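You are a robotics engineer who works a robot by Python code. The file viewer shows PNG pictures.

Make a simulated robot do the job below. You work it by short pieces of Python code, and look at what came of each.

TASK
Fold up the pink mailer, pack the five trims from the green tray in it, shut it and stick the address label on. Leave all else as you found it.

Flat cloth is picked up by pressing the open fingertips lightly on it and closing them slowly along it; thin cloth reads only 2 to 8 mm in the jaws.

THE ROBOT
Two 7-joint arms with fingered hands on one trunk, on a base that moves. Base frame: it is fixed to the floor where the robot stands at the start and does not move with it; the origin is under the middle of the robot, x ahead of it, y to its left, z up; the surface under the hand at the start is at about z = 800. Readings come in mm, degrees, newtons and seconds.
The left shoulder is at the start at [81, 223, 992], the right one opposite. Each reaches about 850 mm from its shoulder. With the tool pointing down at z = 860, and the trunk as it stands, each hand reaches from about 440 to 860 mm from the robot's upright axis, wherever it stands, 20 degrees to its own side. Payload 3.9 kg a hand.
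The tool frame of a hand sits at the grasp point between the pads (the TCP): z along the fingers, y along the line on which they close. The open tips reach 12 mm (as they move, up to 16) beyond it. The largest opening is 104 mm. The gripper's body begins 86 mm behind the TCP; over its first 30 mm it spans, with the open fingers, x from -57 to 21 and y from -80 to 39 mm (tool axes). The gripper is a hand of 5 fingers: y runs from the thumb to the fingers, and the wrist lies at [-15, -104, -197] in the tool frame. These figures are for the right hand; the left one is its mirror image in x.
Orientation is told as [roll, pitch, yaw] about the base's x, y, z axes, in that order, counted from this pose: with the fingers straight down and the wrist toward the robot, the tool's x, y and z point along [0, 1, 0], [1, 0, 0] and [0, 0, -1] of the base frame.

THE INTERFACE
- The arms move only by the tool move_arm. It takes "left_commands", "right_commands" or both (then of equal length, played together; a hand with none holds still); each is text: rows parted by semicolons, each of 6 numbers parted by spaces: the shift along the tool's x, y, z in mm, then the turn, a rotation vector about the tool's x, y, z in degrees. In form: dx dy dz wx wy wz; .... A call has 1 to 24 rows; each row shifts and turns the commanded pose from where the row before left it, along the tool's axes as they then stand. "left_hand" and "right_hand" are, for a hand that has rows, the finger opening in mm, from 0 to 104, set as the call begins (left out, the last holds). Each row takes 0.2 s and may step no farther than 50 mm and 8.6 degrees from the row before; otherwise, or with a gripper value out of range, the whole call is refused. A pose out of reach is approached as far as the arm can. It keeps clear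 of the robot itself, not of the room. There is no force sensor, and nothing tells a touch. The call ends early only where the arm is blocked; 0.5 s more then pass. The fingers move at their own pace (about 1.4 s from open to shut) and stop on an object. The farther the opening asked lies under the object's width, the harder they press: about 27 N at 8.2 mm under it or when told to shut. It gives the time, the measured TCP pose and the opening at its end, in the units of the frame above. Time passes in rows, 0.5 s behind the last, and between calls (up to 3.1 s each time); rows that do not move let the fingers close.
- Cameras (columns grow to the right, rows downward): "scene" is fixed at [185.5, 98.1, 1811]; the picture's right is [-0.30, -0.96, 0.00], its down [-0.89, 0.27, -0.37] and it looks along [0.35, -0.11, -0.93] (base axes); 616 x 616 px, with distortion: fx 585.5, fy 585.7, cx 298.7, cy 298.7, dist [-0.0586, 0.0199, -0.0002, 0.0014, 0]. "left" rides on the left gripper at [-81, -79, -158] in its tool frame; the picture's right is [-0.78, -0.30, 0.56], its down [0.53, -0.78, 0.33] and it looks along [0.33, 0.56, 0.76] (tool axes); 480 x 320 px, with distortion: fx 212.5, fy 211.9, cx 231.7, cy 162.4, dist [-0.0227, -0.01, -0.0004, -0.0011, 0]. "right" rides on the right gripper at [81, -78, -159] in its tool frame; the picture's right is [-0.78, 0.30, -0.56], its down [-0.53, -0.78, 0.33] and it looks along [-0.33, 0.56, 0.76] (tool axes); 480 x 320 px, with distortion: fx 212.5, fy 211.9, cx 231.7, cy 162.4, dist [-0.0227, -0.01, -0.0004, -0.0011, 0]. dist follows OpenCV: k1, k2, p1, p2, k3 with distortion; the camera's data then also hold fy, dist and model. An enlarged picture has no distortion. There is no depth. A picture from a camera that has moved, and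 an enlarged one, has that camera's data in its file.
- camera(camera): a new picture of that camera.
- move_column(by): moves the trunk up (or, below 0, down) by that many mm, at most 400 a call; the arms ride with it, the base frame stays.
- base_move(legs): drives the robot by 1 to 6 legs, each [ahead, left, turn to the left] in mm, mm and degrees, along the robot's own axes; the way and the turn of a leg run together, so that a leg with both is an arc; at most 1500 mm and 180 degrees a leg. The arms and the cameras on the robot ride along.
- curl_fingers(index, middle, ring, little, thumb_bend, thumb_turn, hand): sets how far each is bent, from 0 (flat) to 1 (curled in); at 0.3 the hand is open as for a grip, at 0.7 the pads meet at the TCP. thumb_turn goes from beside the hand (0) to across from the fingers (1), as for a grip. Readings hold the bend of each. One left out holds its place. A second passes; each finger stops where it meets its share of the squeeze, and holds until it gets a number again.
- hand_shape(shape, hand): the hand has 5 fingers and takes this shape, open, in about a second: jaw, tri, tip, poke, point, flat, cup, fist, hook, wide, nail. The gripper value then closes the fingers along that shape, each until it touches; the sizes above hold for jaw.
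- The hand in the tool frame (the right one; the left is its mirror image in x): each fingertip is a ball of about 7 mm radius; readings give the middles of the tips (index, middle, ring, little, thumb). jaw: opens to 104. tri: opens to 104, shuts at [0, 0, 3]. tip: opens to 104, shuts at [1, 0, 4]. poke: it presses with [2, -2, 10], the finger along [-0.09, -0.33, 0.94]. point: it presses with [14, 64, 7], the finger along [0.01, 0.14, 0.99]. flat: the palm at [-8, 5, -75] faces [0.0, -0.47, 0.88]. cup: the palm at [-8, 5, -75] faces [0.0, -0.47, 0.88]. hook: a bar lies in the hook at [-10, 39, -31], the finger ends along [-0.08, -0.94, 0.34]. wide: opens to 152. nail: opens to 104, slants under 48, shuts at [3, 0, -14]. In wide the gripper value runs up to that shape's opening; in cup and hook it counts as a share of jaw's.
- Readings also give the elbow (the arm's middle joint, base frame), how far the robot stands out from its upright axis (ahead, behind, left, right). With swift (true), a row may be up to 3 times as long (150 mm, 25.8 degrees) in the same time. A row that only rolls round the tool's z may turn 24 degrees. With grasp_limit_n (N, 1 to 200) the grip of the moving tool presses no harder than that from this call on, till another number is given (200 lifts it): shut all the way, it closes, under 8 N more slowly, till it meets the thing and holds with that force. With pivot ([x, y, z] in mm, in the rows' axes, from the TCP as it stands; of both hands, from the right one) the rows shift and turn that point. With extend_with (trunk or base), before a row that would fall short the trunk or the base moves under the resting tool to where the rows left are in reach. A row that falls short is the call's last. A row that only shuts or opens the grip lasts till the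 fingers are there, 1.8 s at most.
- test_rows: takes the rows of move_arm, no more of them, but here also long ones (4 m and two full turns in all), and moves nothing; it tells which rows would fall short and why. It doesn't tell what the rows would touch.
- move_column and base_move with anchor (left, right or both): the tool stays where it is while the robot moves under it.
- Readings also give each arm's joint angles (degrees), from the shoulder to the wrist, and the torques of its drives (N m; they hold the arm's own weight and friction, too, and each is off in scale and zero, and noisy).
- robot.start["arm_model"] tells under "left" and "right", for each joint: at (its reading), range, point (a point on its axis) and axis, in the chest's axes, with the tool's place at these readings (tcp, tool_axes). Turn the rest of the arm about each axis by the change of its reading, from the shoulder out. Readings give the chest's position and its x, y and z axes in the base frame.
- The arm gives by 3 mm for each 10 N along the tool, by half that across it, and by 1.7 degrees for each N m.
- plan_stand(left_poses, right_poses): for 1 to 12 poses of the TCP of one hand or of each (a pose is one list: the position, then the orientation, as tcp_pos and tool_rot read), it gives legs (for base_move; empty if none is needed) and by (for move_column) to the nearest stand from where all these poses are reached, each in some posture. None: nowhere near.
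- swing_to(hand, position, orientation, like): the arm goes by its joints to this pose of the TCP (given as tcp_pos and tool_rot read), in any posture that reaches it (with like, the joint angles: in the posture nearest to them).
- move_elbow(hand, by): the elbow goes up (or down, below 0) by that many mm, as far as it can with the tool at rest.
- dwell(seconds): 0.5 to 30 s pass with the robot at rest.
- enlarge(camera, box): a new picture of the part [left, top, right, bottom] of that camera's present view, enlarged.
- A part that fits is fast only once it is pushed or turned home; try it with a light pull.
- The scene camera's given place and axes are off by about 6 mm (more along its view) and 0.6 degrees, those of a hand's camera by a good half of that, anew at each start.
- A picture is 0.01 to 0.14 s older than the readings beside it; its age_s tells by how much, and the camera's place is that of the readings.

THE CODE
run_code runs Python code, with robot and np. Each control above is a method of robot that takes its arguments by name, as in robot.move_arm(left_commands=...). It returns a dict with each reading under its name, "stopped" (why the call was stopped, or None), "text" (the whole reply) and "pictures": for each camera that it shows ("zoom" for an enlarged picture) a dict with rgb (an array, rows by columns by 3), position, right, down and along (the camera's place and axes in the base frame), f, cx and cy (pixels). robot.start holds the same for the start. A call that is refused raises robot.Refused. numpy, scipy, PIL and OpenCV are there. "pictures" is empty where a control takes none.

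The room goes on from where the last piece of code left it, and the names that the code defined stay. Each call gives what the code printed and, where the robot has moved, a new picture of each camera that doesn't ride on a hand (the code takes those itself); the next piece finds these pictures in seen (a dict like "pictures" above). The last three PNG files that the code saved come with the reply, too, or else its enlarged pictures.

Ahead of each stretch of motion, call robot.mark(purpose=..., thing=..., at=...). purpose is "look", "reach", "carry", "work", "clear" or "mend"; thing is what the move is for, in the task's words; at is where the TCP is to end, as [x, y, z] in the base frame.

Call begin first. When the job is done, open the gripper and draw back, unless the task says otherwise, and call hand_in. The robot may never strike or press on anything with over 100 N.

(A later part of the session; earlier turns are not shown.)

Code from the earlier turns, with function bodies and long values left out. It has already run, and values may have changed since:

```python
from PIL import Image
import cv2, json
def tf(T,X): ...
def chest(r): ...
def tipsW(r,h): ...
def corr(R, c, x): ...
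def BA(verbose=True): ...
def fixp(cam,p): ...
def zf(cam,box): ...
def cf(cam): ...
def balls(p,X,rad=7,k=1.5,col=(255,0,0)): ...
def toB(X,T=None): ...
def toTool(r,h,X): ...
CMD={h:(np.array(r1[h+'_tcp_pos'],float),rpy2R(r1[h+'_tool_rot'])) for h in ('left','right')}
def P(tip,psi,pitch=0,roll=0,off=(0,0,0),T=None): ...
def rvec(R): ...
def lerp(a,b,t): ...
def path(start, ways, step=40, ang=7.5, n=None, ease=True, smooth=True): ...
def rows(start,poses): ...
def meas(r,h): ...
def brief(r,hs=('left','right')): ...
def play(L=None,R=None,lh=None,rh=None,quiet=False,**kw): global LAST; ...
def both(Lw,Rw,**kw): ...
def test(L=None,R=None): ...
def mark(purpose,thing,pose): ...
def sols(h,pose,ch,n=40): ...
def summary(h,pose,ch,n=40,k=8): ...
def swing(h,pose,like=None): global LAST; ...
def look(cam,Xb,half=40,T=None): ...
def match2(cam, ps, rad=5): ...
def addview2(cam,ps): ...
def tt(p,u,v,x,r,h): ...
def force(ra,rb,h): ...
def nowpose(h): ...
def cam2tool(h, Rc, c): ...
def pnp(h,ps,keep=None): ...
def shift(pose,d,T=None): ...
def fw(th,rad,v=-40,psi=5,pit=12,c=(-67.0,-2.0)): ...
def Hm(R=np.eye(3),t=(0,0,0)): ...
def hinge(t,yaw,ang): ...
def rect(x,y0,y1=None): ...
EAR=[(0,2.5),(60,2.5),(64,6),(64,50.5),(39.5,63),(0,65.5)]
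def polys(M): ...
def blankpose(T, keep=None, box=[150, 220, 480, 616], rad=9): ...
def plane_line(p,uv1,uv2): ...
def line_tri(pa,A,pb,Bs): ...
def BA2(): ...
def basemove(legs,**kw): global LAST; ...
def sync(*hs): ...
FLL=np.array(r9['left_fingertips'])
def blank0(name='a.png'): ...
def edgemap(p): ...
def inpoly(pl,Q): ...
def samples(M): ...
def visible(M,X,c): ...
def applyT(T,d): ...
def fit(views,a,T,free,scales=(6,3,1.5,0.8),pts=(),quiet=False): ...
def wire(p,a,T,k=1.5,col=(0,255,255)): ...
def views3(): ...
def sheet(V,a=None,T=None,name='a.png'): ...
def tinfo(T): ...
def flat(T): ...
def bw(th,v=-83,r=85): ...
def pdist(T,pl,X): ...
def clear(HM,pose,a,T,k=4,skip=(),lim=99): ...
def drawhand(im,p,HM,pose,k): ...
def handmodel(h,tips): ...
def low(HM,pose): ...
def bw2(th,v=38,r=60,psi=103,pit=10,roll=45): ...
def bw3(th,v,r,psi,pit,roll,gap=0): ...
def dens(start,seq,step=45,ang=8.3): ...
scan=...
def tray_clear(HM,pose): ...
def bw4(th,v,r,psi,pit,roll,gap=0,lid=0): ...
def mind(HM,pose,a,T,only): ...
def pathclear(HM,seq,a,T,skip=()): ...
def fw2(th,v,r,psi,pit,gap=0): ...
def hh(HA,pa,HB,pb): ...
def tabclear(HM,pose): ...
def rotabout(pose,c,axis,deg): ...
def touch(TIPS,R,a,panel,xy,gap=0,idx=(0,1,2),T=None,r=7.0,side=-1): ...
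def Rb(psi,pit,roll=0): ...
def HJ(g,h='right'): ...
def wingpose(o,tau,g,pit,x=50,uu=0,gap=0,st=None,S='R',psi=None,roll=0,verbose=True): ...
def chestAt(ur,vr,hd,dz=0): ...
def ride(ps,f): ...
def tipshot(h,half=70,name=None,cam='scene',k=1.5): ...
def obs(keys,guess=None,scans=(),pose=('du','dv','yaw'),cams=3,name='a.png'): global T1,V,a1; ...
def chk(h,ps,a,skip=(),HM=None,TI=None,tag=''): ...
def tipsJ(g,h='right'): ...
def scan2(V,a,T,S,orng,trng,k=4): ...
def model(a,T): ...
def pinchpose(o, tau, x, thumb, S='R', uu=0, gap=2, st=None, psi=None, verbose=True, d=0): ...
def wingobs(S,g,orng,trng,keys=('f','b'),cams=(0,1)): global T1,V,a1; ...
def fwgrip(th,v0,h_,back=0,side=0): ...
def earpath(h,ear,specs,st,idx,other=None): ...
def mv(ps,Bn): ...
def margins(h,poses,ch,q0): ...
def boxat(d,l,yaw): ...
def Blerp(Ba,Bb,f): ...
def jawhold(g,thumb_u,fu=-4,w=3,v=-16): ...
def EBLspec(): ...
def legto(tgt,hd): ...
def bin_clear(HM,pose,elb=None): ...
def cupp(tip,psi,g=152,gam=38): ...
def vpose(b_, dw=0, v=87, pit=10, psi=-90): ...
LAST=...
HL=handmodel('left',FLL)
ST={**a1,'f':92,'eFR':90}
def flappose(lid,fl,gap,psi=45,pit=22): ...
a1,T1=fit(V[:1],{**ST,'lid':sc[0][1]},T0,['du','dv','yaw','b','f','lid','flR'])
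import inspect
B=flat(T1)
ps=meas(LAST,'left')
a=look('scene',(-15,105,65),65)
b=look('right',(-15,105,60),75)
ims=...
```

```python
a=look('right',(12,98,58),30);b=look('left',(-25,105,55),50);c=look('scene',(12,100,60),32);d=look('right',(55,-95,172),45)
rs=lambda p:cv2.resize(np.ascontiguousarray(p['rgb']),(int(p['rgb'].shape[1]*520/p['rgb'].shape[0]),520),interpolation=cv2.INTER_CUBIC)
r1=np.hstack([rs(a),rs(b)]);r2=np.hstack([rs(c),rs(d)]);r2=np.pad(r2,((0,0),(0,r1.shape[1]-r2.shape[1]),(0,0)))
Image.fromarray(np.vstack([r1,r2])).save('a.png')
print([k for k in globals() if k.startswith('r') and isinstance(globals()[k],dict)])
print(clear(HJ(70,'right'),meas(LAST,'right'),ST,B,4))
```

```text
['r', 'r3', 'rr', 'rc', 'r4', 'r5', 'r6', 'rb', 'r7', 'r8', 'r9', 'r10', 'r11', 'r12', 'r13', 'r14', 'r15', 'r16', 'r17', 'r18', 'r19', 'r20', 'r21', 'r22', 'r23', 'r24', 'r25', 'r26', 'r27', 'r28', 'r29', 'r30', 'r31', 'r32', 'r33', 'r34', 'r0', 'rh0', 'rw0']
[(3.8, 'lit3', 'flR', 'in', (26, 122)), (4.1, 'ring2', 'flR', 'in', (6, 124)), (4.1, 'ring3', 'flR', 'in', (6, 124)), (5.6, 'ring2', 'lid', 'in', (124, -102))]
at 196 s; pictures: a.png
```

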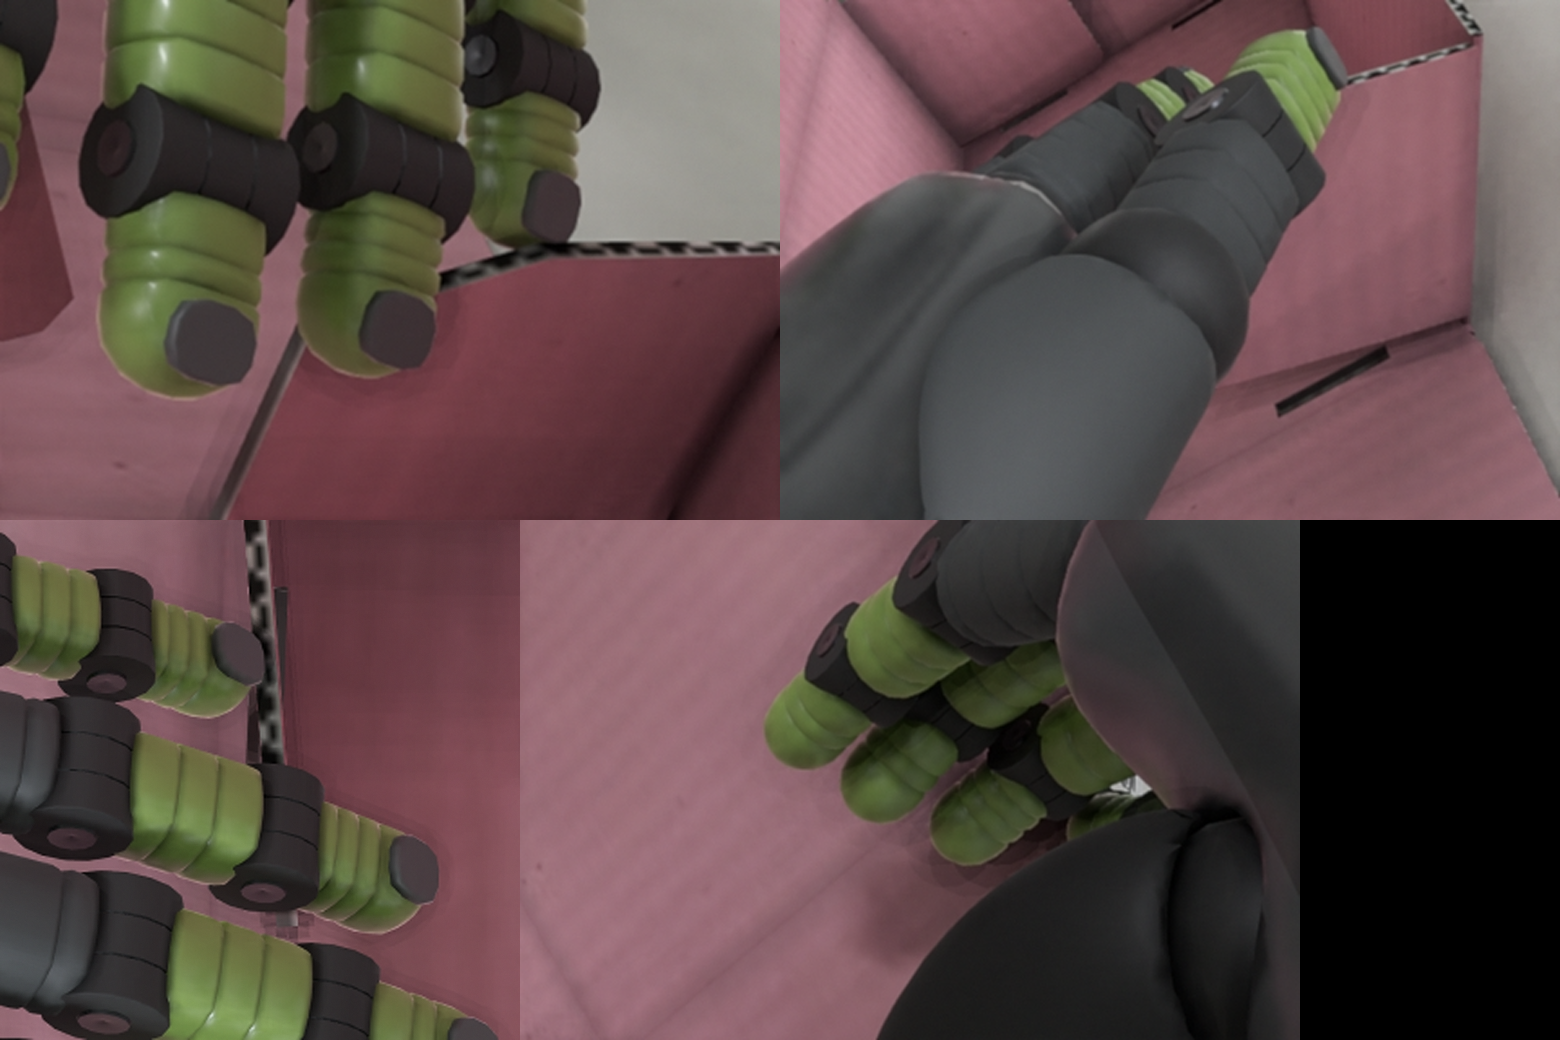

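```python
for g in (70,90,104,112,120,130): print(g,tipsJ(g,'right')[[0,1,2,4]].round(1).tolist())
pl=meas(LAST,'left');HLm=HL
def floorpose(g,psi,pit,mid,roll=0):
    TI=tipsJ(g,'right');return P(mid,psi,pit,roll,off=TI[1])
for psi in (0,15,25):
  for g,pit in ((120,-18),(120,-20)):
    TI=tipsJ(g,'right');ps=floorpose(g,psi,pit,[16,-5,8])
    print(psi,g,pit,toB(ps[0]+TI@ps[1].T).round().astype(int).tolist(),[c[:3] for c in clear(HJ(g,'right'),ps,ST,B,3,skip=('base',))],hh(HJ(g,'right'),ps,HL,pl),margins('right',[ps],chest(LAST),LAST['right_joint angles']))
```

```text
70 [[6.0, 42.0, 3.3], [-11.0, 42.0, 4.0], [-27.7, 43.0, 0.0], [0.0, -43.0, 2.3]]
90 [[6.0, 52.0, 3.1], [-11.0, 52.0, 4.0], [-27.9, 53.0, 0.0], [0.0, -53.0, 2.1]]
104 [[6.0, 59.0, 3.0], [-11.0, 59.0, 4.0], [-28.0, 60.0, 0.0], [0.0, -60.0, 2.0]]
112 [[5.9, 62.8, 1.4], [-11.0, 63.0, 2.3], [-28.0, 64.0, -1.7], [0.1, -63.8, 0.4]]
120 [[5.8, 66.7, -0.7], [-11.1, 67.0, 0.2], [-28.0, 68.0, -3.8], [0.2, -67.6, -1.6]]
130 [[5.7, 71.5, -4.0], [-11.1, 72.1, -3.1], [-27.9, 72.9, -7.1], [0.3, -72.4, -4.8]]
0 120 -18 [[16, 12, 9], [16, -5, 8], [18, -22, 11], [19, -38, 31], [-112, 6, 51]] [(-5.5, 'th3', 'f'), (-3.2, 'th2', 'f'), (21.5, 'thenar', 'f')] (50.8, 'palm', 'mid3') [20]
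0 120 -20 [[16, 12, 9], [16, -5, 8], [18, -22, 11], [20, -38, 31], [-110, 6, 56]] [(-3.3, 'th3', 'f'), (0.9, 'th2', 'f'), (25.7, 'thenar', 'f')] (51.7, 'palm', 'mid3') [20]
15 120 -18 [[12, 11, 9], [16, -5, 8], [22, -21, 11], [28, -36, 31], [-110, -27, 51]] [(-6.8, 'th3', 'f'), (-3.5, 'th2', 'f'), (21.1, 'thenar', 'f')] (54.3, 'idx1', 'mid3') [26]
15 120 -20 [[12, 11, 9], [16, -5, 8], [23, -21, 11], [29, -36, 31], [-109, -27, 56]] [(-4.2, 'th3', 'f'), (0.8, 'th2', 'f'), (25.2, 'thenar', 'f')] (54.4, 'idx1', 'mid3') [25]
25 120 -18 [[9, 10, 9], [16, -5, 8], [25, -19, 11], [33, -33, 31], [-104, -49, 51]] [(-6.9, 'th3', 'f'), (-1.3, 'th2', 'f'), (22.9, 'thenar', 'f')] (56.1, 'idx1', 'mid3') [30]
25 120 -20 [[9, 10, 9], [16, -5, 8], [25, -19, 11], [34, -33, 31], [-103, -48, 56]] [(-7.9, 'th3', 'f'), (2.9, 'th2', 'f'), (26.3, 'lit2', 'b')] (55.9, 'idx1', 'mid3') [29]
at 196 s; pictures: none, as the robot has not moved
```

```python
def HT(gf,gt,h='right'):
    t=tipsJ(gf,h).copy();t[4]=tipsJ(gt,h)[4];return t,handmodel(h,t)
for psi in (5,):
  for g,pit,uf in ((70,-28,-35),(70,-31,-37),(70,-33,-38),(80,-28,-26),(80,-30,-28)):
    TI=tipsJ(g,'right');ps=floorpose(g,psi,pit,[uf,22,8])
    print(psi,g,pit,toB(ps[0]+TI@ps[1].T).round().astype(int).tolist(),[c[:3] for c in clear(HJ(g,'right'),ps,ST,B,2,skip=())],mind(HJ(g,'right'),ps,ST,B,['f']),hh(HJ(g,'right'),ps,HL,pl),margins('right',[ps],chest(LAST),LAST['right_joint angles']))
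    for gt in (g-40,g-50,g-60,g-70):
        t,H_=HT(g,gt);print('    ',gt,toB(ps[0]+t[4]@ps[1].T).round(),[ (f_,mind(H_,ps,{**ST,'f':f_},B,['f'])[:2]) for f_ in (85,92)])
```

```text
5 70 -28 [[-36, 39, 9], [-35, 22, 8], [-31, 6, 11], [-23, -9, 26], [-110, 26, 49]] [(-0.4, 'mid3', 'base'), (0.2, 'idx3', 'base')] (2.4, 'th3', 'f') (18.6, 'idx1', 'mid3') [19]
     30 [-93.  28.  40.] [(85, (3.4, 'th2')), (92, (9.9, 'th2'))]
     20 [-88.  28.  37.] [(85, (-0.3, 'th2')), (92, (6.7, 'th2'))]
     10 [-84.  29.  35.] [(85, (-4.4, 'th2')), (92, (3.0, 'th2'))]
     0 [-79.  29.  32.] [(85, (-9.0, 'th2')), (92, (-2.0, 'th2'))]
5 70 -31 [[-38, 39, 9], [-37, 22, 8], [-33, 6, 11], [-24, -9, 26], [-110, 27, 53]] [(-0.4, 'mid3', 'base'), (0.2, 'idx3', 'base')] (2.7, 'th3', 'f') (18.4, 'idx1', 'mid3') [19]
     30 [-93.  28.  43.] [(85, (3.7, 'th2')), (92, (10.0, 'th2'))]
     20 [-89.  29.  40.] [(85, (0.1, 'th2')), (92, (6.6, 'th2'))]
     10 [-84.  29.  37.] [(85, (-4.2, 'th2')), (92, (2.5, 'th2'))]
     0 [-80.  29.  35.] [(85, (-9.3, 'th2')), (92, (-2.6, 'th2'))]
5 70 -33 [[-39, 39, 9], [-38, 22, 8], [-34, 6, 11], [-24, -9, 26], [-109, 27, 56]] [(-0.4, 'mid3', 'base'), (0.2, 'idx3', 'base')] (2.4, 'th3', 'f') (18.4, 'idx1', 'mid3') [19]
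     30 [-93.  28.  44.] [(85, (3.9, 'th2')), (92, (9.9, 'th2'))]
     20 [-88.  29.  42.] [(85, (-0.2, 'th2')), (92, (6.2, 'th2'))]
     10 [-84.  29.  39.] [(85, (-4.9, 'th2')), (92, (2.0, 'th2'))]
     0 [-80.  29.  36.] [(85, (-10.5, 'th2')), (92, (-3.0, 'th2'))]
5 80 -28 [[-27, 39, 9], [-26, 22, 8], [-22, 6, 11], [-14, -9, 27], [-110, 26, 54]] [(-0.4, 'mid3', 'base'), (0.3, 'idx3', 'base')] (2.1, 'th3', 'f') (20.2, 'idx1', 'mid3') [19]
     40 [-92.  27.  44.] [(85, (4.8, 'th2')), (92, (10.9, 'th2'))]
     30 [-88.  28.  42.] [(85, (1.2, 'th2')), (92, (7.6, 'th2'))]
     20 [-84.  28.  40.] [(85, (-2.9, 'th2')), (92, (3.9, 'th2'))]
     10 [-79.  28.  37.] [(85, (-7.5, 'th2')), (92, (-0.2, 'th2'))]
5 80 -30 [[-29, 39, 9], [-28, 22, 8], [-24, 6, 11], [-15, -9, 27], [-110, 26, 57]] [(-0.4, 'mid3', 'base'), (0.3, 'idx3', 'base')] (3.0, 'th3', 'f') (20.0, 'idx1', 'mid3') [19]
     40 [-93.  27.  47.] [(85, (5.7, 'th2')), (92, (11.6, 'th2'))]
     30 [-89.  28.  44.] [(85, (2.0, 'th2')), (92, (8.3, 'th2'))]
     20 [-84.  28.  42.] [(85, (-2.2, 'th2')), (92, (4.6, 'th2'))]
     10 [-80.  28.  39.] [(85, (-6.8, 'th2')), (92, (0.5, 'th2'))]
at 196 s; pictures: none, as the robot has not moved
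```

```python
g=70;TI=tipsJ(g,'right');H70=HJ(g,'right')
Fp=floorpose(g,5,-30,[-38,19,8]);Fd=floorpose(g,5,-30,[-38,19,3.5])
up=lambda ps,d:(ps[0]+B[:3,:3]@np.array(d,float),ps[1])
w1=lerp(CMD['right'],up(Fp,(0,0,85)),0.35);w1=up(w1,(-10,0,8))
Rr_=path(CMD['right'],[w1,up(Fp,(-2,0,75)),up(Fp,(-1,0,25)),Fd],step=32)
for ps in Rr_: print(toB(ps[0]+TI[[1,4]]@ps[1].T).round().astype(int).tolist(),[c[:3] for c in clear(H70,ps,ST,B,1)],hh(H70,ps,HL,pl)[0])
L0=CMD['left'];Ls=[L0]*(len(Rr_)-2)+[up(L0,(0,0,2.5)),up(L0,(0,0,5))]
test(Ls,Rr_)
```

```text
[[35, -85, 168], [-35, -128, 141]] [(9.5, 'lit3', 'flR')] 175.7
[[24, -71, 161], [-50, -110, 143]] [(18.2, 'ring2', 'lid')] 158.5
[[13, -58, 154], [-65, -92, 146]] [(27.6, 'ring2', 'lid')] 141.7
[[5, -45, 144], [-76, -73, 145]] [(34.4, 'ring1', 'lid')] 123.7
[[-3, -32, 131], [-85, -54, 141]] [(38.2, 'ring1', 'lid')] 104.7
[[-11, -19, 119], [-93, -35, 138]] [(42.9, 'ring1', 'lid')] 86.1
[[-20, -6, 107], [-101, -16, 135]] [(48.5, 'ring1', 'lid')] 68.3
[[-30, 6, 95], [-107, 4, 131]] [(54.6, 'mid1', 'lid')] 51.7
[[-39, 16, 79], [-112, 21, 123]] [(49.2, 'idx3', 'f')] 35.6
[[-39, 19, 48], [-113, 24, 92]] [(25.7, 'th3', 'f')] 24.6
[[-38, 19, 16], [-112, 24, 60]] [(7.5, 'th3', 'f')] 21.9
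[[-38, 19, 4], [-111, 24, 47]] [(-4.9, 'mid3', 'base')] 20.8
every row is in reach
left fingertips at the last pose, as now bent (base frame): [[317.0, 67.0, 860.0], [333.0, 49.0, 851.0], [357.0, 50.0, 849.0], [388.0, 63.0, 851.0], [312.0, 115.0, 883.0]]
right fingertips at the last pose, as now bent (base frame): [[301.0, 12.0, 807.0], [297.0, -4.0, 807.0], [296.0, -21.0, 810.0], [302.0, -39.0, 820.0], [229.0, 25.0, 851.0]]
at 196 s; pictures: scene
```

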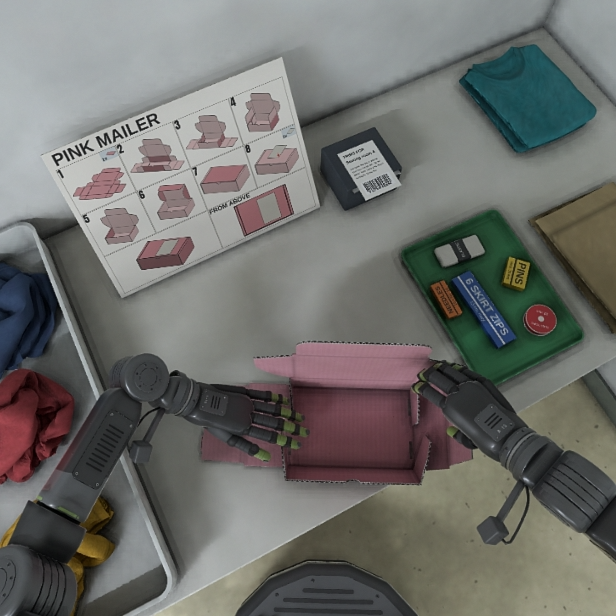

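```python
mark('mend','front wall of the pink mailer',Fd)
ra=play(Ls,Rr_)
print(LAST['right_bend'])
obs(['f','b','lid','eFR','eBR'],scans=[('f',range(56,96,2)),('b',range(70,100,2)),('lid',range(-30,20,2))],cams=1);tinfo(T1)
```

```text
t 199.1 stopped None
  left tcpB [-33.  179.5  27. ] err [ 1.9 -2.8  9.9] [-2.9 -1.3 -0.2] gap 0.1 idx [-41.3  90.9  72.9] mid [-20.3  78.5  65.3] thb [-62.3 135.6  92.2] 
    q [55.6, 36.4, -60.2, 64.7, 112.6, -80.3, -73.9] tq [8.65, 5.71, 0.89, -2.0, -2.07, -0.94, 0.57]
  right tcpB [-72.1  27.4  32.8] err [1.1 0.4 4.8] [ 0.3 -0.6  0.1] gap 68.5 idx [-40.3  35.2   9.6] mid [-37.7  19.8   8.9] thb [-111.2   23.6   51.6] 
    q [63.0, 12.5, -74.7, 85.8, 54.9, -91.7, 63.2] tq [12.26, -0.83, 2.89, 2.65, 0.38, -0.27, -0.04]
[0.45, 0.44, 0.43, 0.44, 0.43, 0.99]
f [(223, 68), (214, 66), (211, 70)]
b [(215, 94), (207, 96), (183, 92)]
lid [(261, 0), (254, 10), (236, 12)]
{'du': 0.2, 'dv': -1.0, 'yaw': 0.1, 'f': 68.1, 'b': 92.3, 'lid': 2.9, 'eFR': 78.7, 'eBR': 90.5} inl 0.53
pose in B [ 0.2 -1.   2.2] [0.  0.  0.1]
at 199 s; pictures: scene, a.png
```

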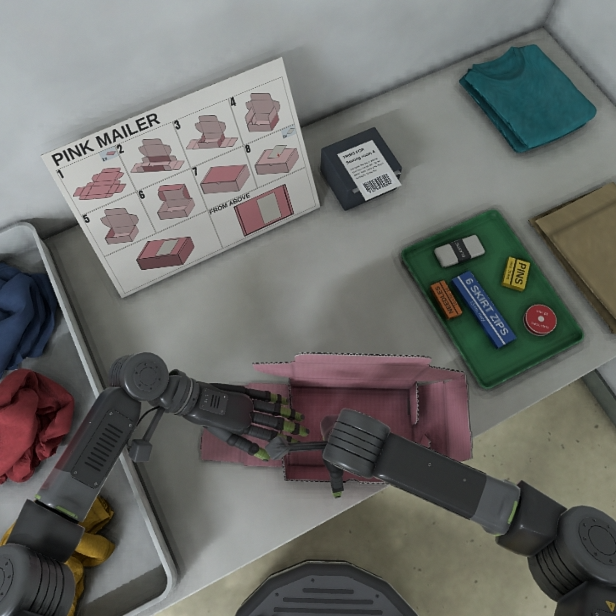

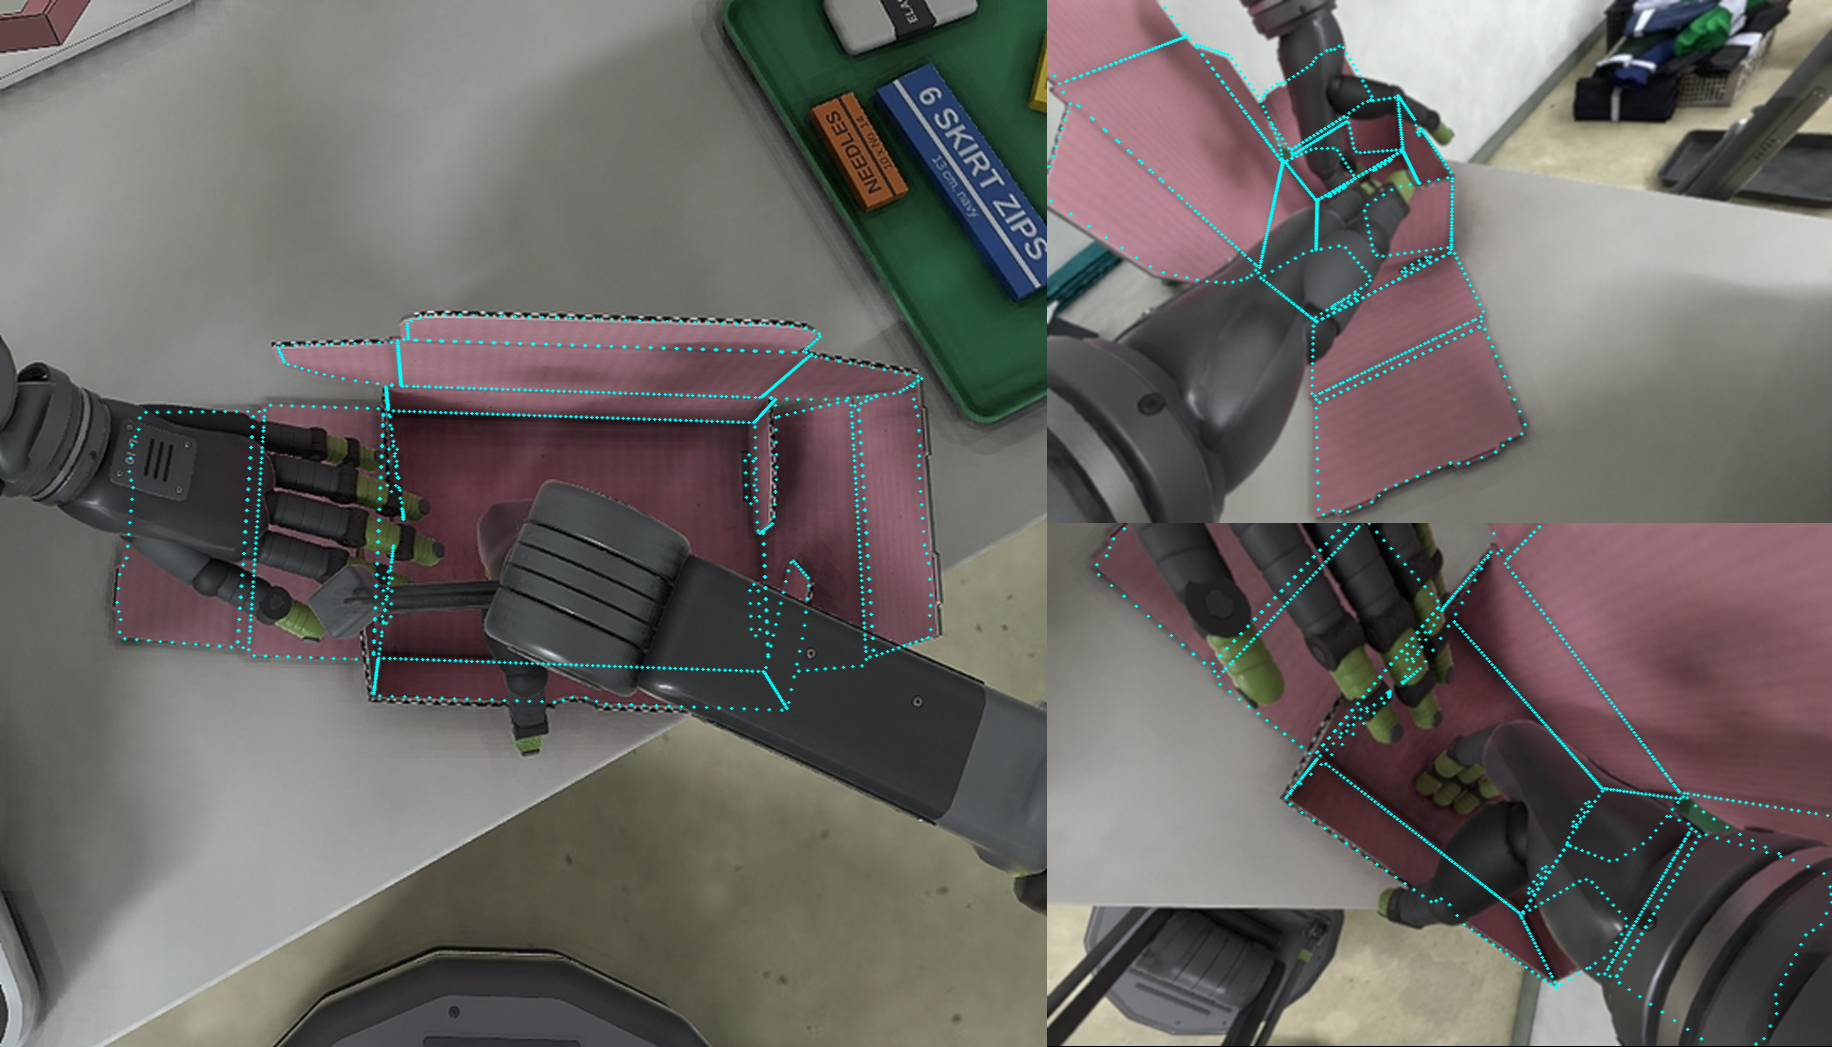

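```python
B=flat(T1)
LAST=robot.curl_fingers(hand='right',thumb_bend=0.665)
brief(LAST);print(LAST['right_bend'],LAST['right_fingertips'])
ST.update(f=88,b=92,lid=3)
obs(['f','b','lid','eFR','eBR','eFL','eBL'],scans=[('f',range(66,96,2)),('b',range(70,100,2))],cams=1);tinfo(T1)
```

```text
t 200.4 stopped None
  left tcpB [-33.3 181.1  26.9] err [ 1.5 -2.3  9.8] [-2.7 -1.1  0.1] gap 0.1 idx [-41.   92.2  72.6] mid [-20.   80.   64.8] thb [-62.1 136.8  92.1] 
    q [55.7, 36.3, -60.3, 64.6, 112.5, -80.3, -73.4] tq [8.54, 5.31, 1.04, -1.11, -1.67, -1.24, 0.41]
  right tcpB [-72.2  29.3  32.8] err [1.1 1.2 4.8] [ 0.3 -0.9 -0. ] gap 27.4 idx [-39.4  38.3   9.4] mid [-37.   21.2   8.9] thb [-73.4  33.2  33.9] 
    q [62.9, 12.7, -74.7, 86.4, 54.6, -91.7, 63.6] tq [13.14, -1.02, 3.14, 1.62, -0.28, 0.31, 0.03]
[0.44, 0.43, 0.43, 0.44, 0.75, 1.0] [[6.0, 40.7, 4.1], [-11.3, 41.6, 4.0], [-27.8, 42.9, -0.8], [-42.3, 43.2, -11.8], [4.0, -1.2, -0.5]]
f [(283, 84), (274, 86), (272, 94)]
b [(283, 92), (256, 98), (214, 96)]
{'du': 3.5, 'dv': 0.1, 'yaw': 0.3, 'f': 149.9, 'b': 95.1, 'lid': 0.0, 'eFR': 9.8, 'eBR': 88.8, 'eFL': 114.1, 'eBL': 97.9} inl 0.48
pose in B [3.5 0.1 2.2] [0.  0.  0.3]
at 200 s; pictures: scene, a.png
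```

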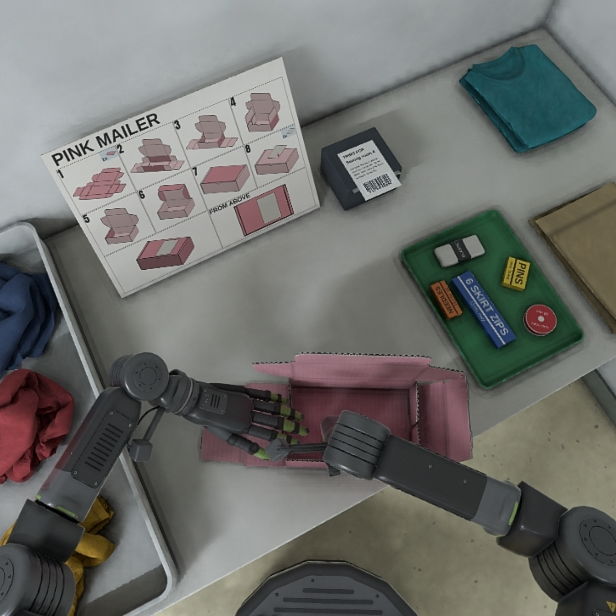

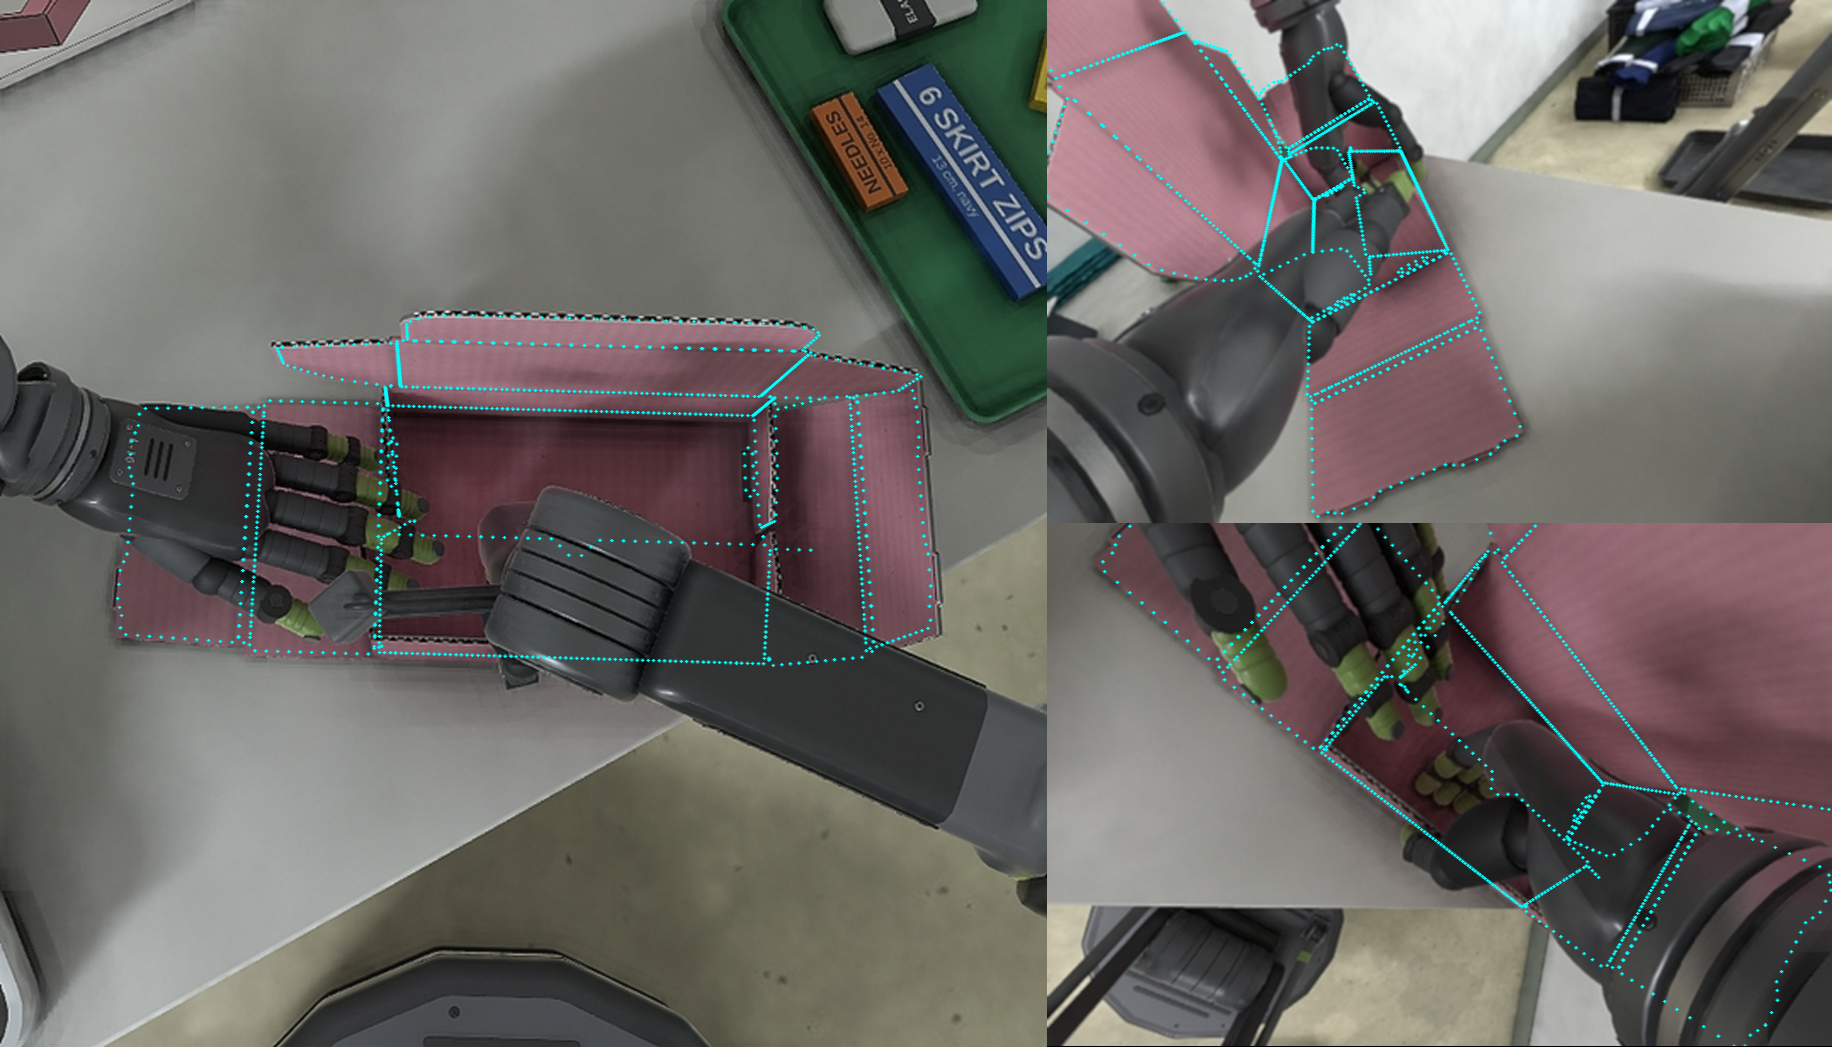

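```python
sync('left');ST.update(f=92,b=92,lid=3,eFR=86,eBR=89,eFL=92,eBL=98)
print(toB(tipsW(LAST,'left')).round(1))
a=look('right',(-5,100,58),55);b=look('left',(-35,105,55),50);c=look('scene',(0,100,60),60)
rs=lambda p,H=520:cv2.resize(np.ascontiguousarray(p),(int(p.shape[1]*H/p.shape[0]),H),interpolation=cv2.INTER_CUBIC)
T0=B@Hm(t=(0,0,2.2))
def grid(ims,name='a.png',H=520,n=2):
    rows_=[np.hstack([rs(i,H) for i in ims[k:k+n]]) for k in range(0,len(ims),n)];W=max(r.shape[1] for r in rows_)
    Image.fromarray(np.vstack([np.pad(r,((0,0),(0,W-r.shape[1]),(0,0))) for r in rows_])).save(name)
grid([a['rgb'],b['rgb'],wire(a,ST,T0,1.6),wire(c,ST,T0,1.0)])
print(clear(HL,meas(LAST,'left'),ST,B,8))
```

```text
[[-41.   92.2  72.6]
 [-20.   80.   64.8]
 [  3.1  88.6  61.1]
 [ 27.3 111.9  63.8]
 [-62.1 136.8  92.1]]
[(4.1, 'mid2', 'eFL', 'in', (48, 71)), (4.1, 'mid3', 'eFL', 'in', (48, 71)), (4.6, 'idx3', 'eFL', 'in', (27, 76)), (4.8, 'lit3', 'eBL', 'out', (39, -62)), (6.0, 'ring3', 'eBL', 'in', (65, -65)), (7.3, 'idx2', 'eFL', 'out', (28, 78)), (9.7, 'ring3', 'eFL', 'in', (69, 67)), (10.0, 'ring2', 'eBL', 'out', (62, -68))]
at 200 s; pictures: a.png
```

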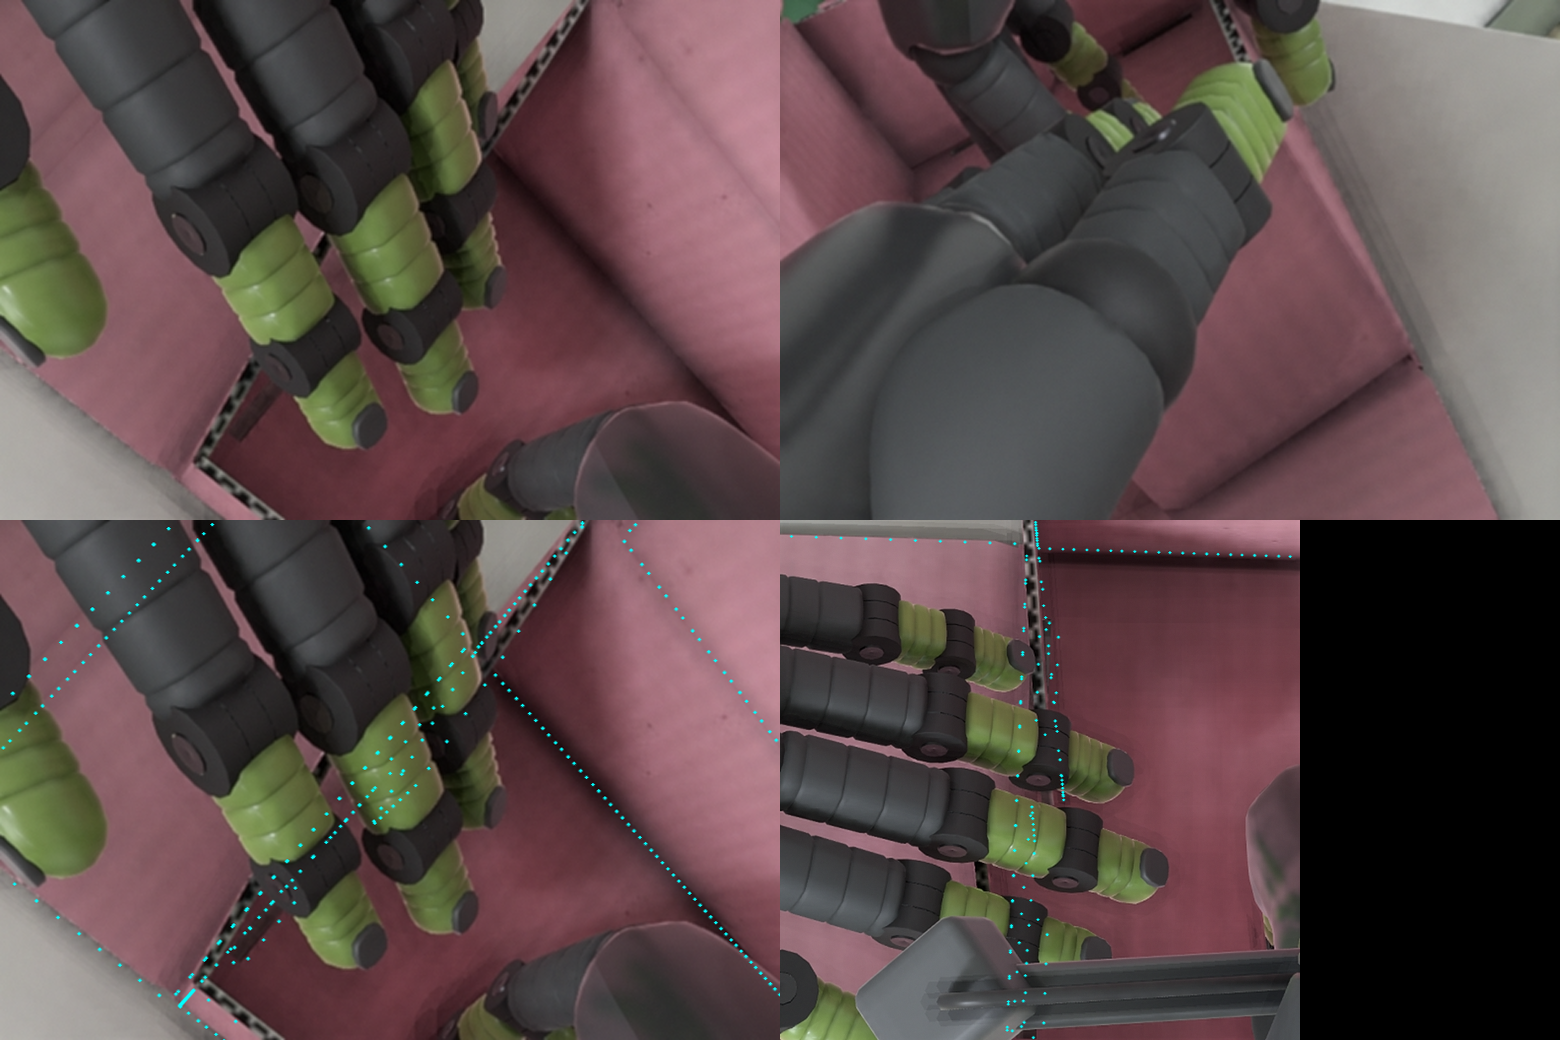

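```python
r_un=LAST
Lp=rotabout(CMD['left'],(5,103,66),(0,1,0),-3) 
print(toB(Lp[0]+FLL@Lp[1].T).round(1))
Lp=shift(Lp,(1,-2,-11));print(toB(Lp[0]+FLL@Lp[1].T).round(1))
print(clear(HL,Lp,{**ST,'eFL':79,'eBL':94},B,6))
```

```text
[[ -81.3   77.8   88.1]
 [ -60.3   66.7   81.5]
 [ -37.6   74.8   79.5]
 [ -13.8   98.2   80.9]
 [-104.8  122.5  107.8]]
[[ -80.3   75.8   77.1]
 [ -59.3   64.7   70.5]
 [ -36.6   72.8   68.5]
 [ -12.8   96.2   69.9]
 [-103.8  120.5   96.8]]
[(0.2, 'mid3', 'f', 'in', (69, -64)), (3.4, 'mid2', 'f', 'in', (75, -82)), (8.0, 'ring2', 'eFL', 'in', (30, 80)), (8.1, 'mid2', 'eFL', 'in', (10, 81)), (8.7, 'idx3', 'f', 'out', (77, -82)), (9.4, 'idx2', 'f', 'out', (81, -94))]
at 200 s; pictures: none, as the robot has not moved
```

```python
def rotB(ps,c,axis,deg): return rotabout(ps,tf(B,c),B[:3,:3]@np.array(axis,float),deg)
Lp=shift(rotB(CMD['left'],(5,103,66),(0,1,0),-3),(1,-2,-11));tp_=toB(Lp[0]+FLL@Lp[1].T);print(tp_.round(1))
print(clear(HL,Lp,{**ST,'eFL':79,'eBL':94},B,6))
assert np.linalg.norm(Lp[0]-CMD['left'][0])<20 and abs(tp_[2,2]-50)<3
mark('work','ears of the pink mailer',Lp)
play(L=path(CMD['left'],[Lp],step=5))
print(force(r_un,LAST,'left'));print(toB(tipsW(LAST,'left')).round(1),LAST['left_bend'])
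a=look('right',(-5,100,58),55);b=look('left',(-35,105,55),50);c=look('scene',(0,100,60),60);grid([a['rgb'],b['rgb'],c['rgb']])
```

```text
[[-40.2  89.7  59.4]
 [-19.1  78.4  53.1]
 [  3.6  86.4  51. ]
 [ 27.3 109.9  52.1]
 [-63.7 134.7  78.3]]
[(-5.4, 'idx2', 'eFL', 'in', (29, 65)), (-5.4, 'idx3', 'eFL', 'in', (29, 65)), (-2.7, 'ring3', 'eBL', 'in', (63, -55)), (-1.8, 'mid2', 'eFL', 'in', (50, 63)), (-1.8, 'ring2', 'eBL', 'out', (62, -57)), (-0.0, 'lit3', 'eBL', 'out', (39, -52))]
t 201.8 stopped None
  left tcpB [-29.1 178.5  14.1] err [ 1.2 -0.6  0.2] [-1.  -0.3  0.1] gap 0.1 idx [-38.8  89.4  61.4] mid [-18.1  78.1  54.3] thb [-61.9 135.1  78. ] 
    q [54.7, 36.8, -61.2, 65.1, 112.9, -76.6, -77.1] tq [7.24, 4.67, 0.16, -2.08, -2.56, -0.27, 0.65]
[-3.6  1.5  6. ]
[[-38.8  89.4  61.4]
 [-18.1  78.1  54.3]
 [  5.2  86.7  52. ]
 [ 28.5 106.8  61. ]
 [-61.9 135.1  78. ]] [0.0, 0.0, 0.01, 0.0, 0.7, 0.0]
at 202 s; pictures: scene, a.png
```

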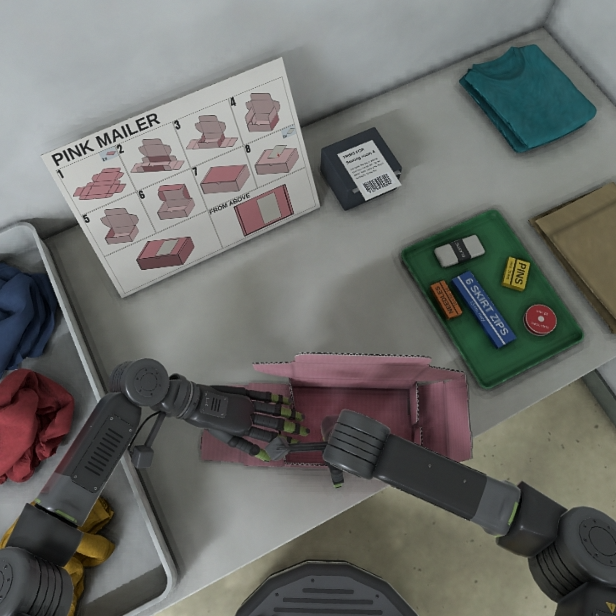

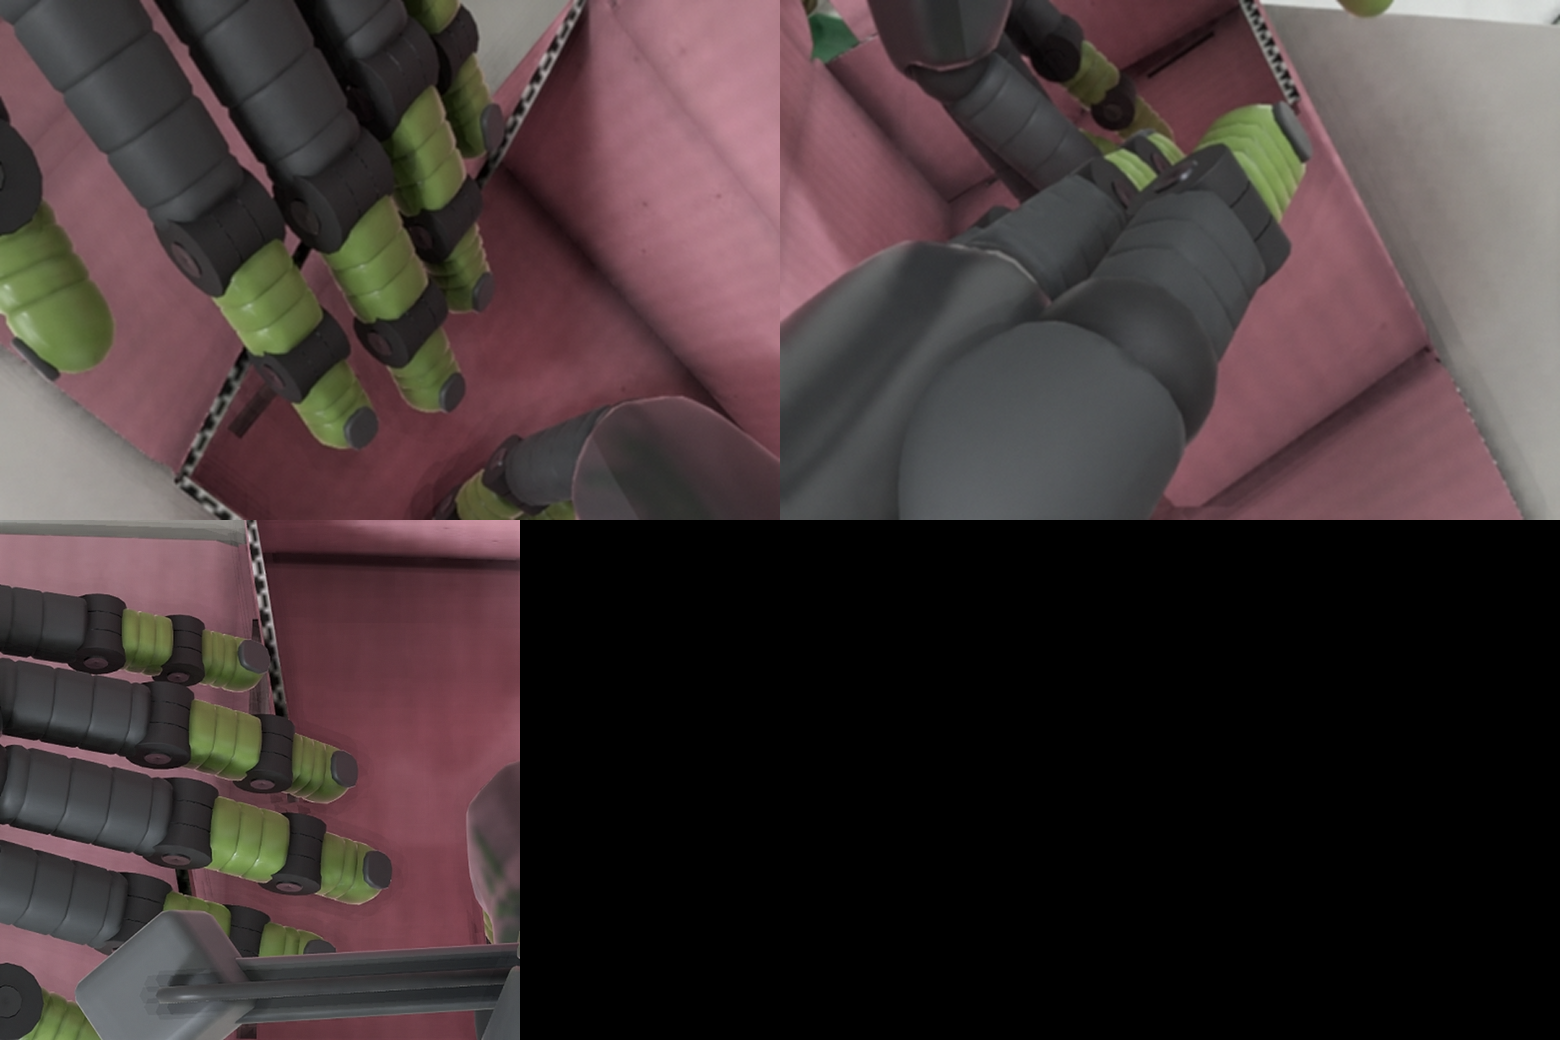

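```python
print(LAST['right_bend'],LAST['right_fingertips'],LAST['right_finger_gap'],LAST['right_shape']);print(LAST['left_fingertips'],FLL)
ST.update(f=88,eFL=80,eBL=98)
V=views3();T0=B@Hm(t=(0,0,2.2))
for k,rng in (('f',range(74,98,2)),('b',range(80,100,2)),('eFL',range(70,100,2)),('eBL',range(84,112,2)),('eFR',range(70,100,2)),('eBR',range(70,100,2))):
    print(k,scan(V[:1],ST,T0,k,rng),scan(V[1:2],ST,T0,k,rng),scan(V[2:],ST,T0,k,rng))
sheet(V,ST,T0)
```

```text
[0.45, 0.43, 0.43, 0.44, 0.65, 1.0] [[6.3, 39.4, 3.6], [-11.3, 41.6, 4.0], [-27.8, 42.9, -0.8], [-42.3, 43.2, -11.8], [-1.5, -18.8, 4.2]] 44.4 fingers
[[-11.8, 97.5, -25.1], [10.5, 106.5, -19.4], [33.3, 97.0, -23.0], [53.5, 78.7, -39.9], [-40.0, 57.1, -46.7]] [[-12.3  97.  -24.5]
 [ 10.2 106.2 -20. ]
 [ 32.4  97.4 -23.7]
 [ 54.1  74.1 -33.7]
 [-41.4  57.4 -47.2]]
f [(304, 84), (300, 90), (300, 88)] [(37, 90), (34, 88), (27, 86)] [(32, 90), (29, 94), (29, 92)]
b [(300, 92), (253, 98), (216, 94)] [(34, 92), (31, 90), (26, 96)] [(35, 90), (26, 94), (24, 92)]
eFL [(303, 70), (301, 98), (301, 72)] [(34, 80), (34, 78), (33, 76)] [(24, 80), (24, 76), (24, 74)]
eBL [(301, 96), (300, 98), (298, 94)] [(38, 86), (37, 90), (37, 88)] [(24, 98), (23, 102), (23, 100)]
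eFR [(302, 88), (300, 90), (300, 86)] [(34, 86), (34, 84), (34, 82)] [(26, 98), (26, 96), (26, 72)]
eBR [(301, 90), (299, 94), (299, 92)] [(34, 92), (34, 88), (34, 86)] [(29, 98), (29, 96), (28, 94)]
at 202 s; pictures: a.png
```

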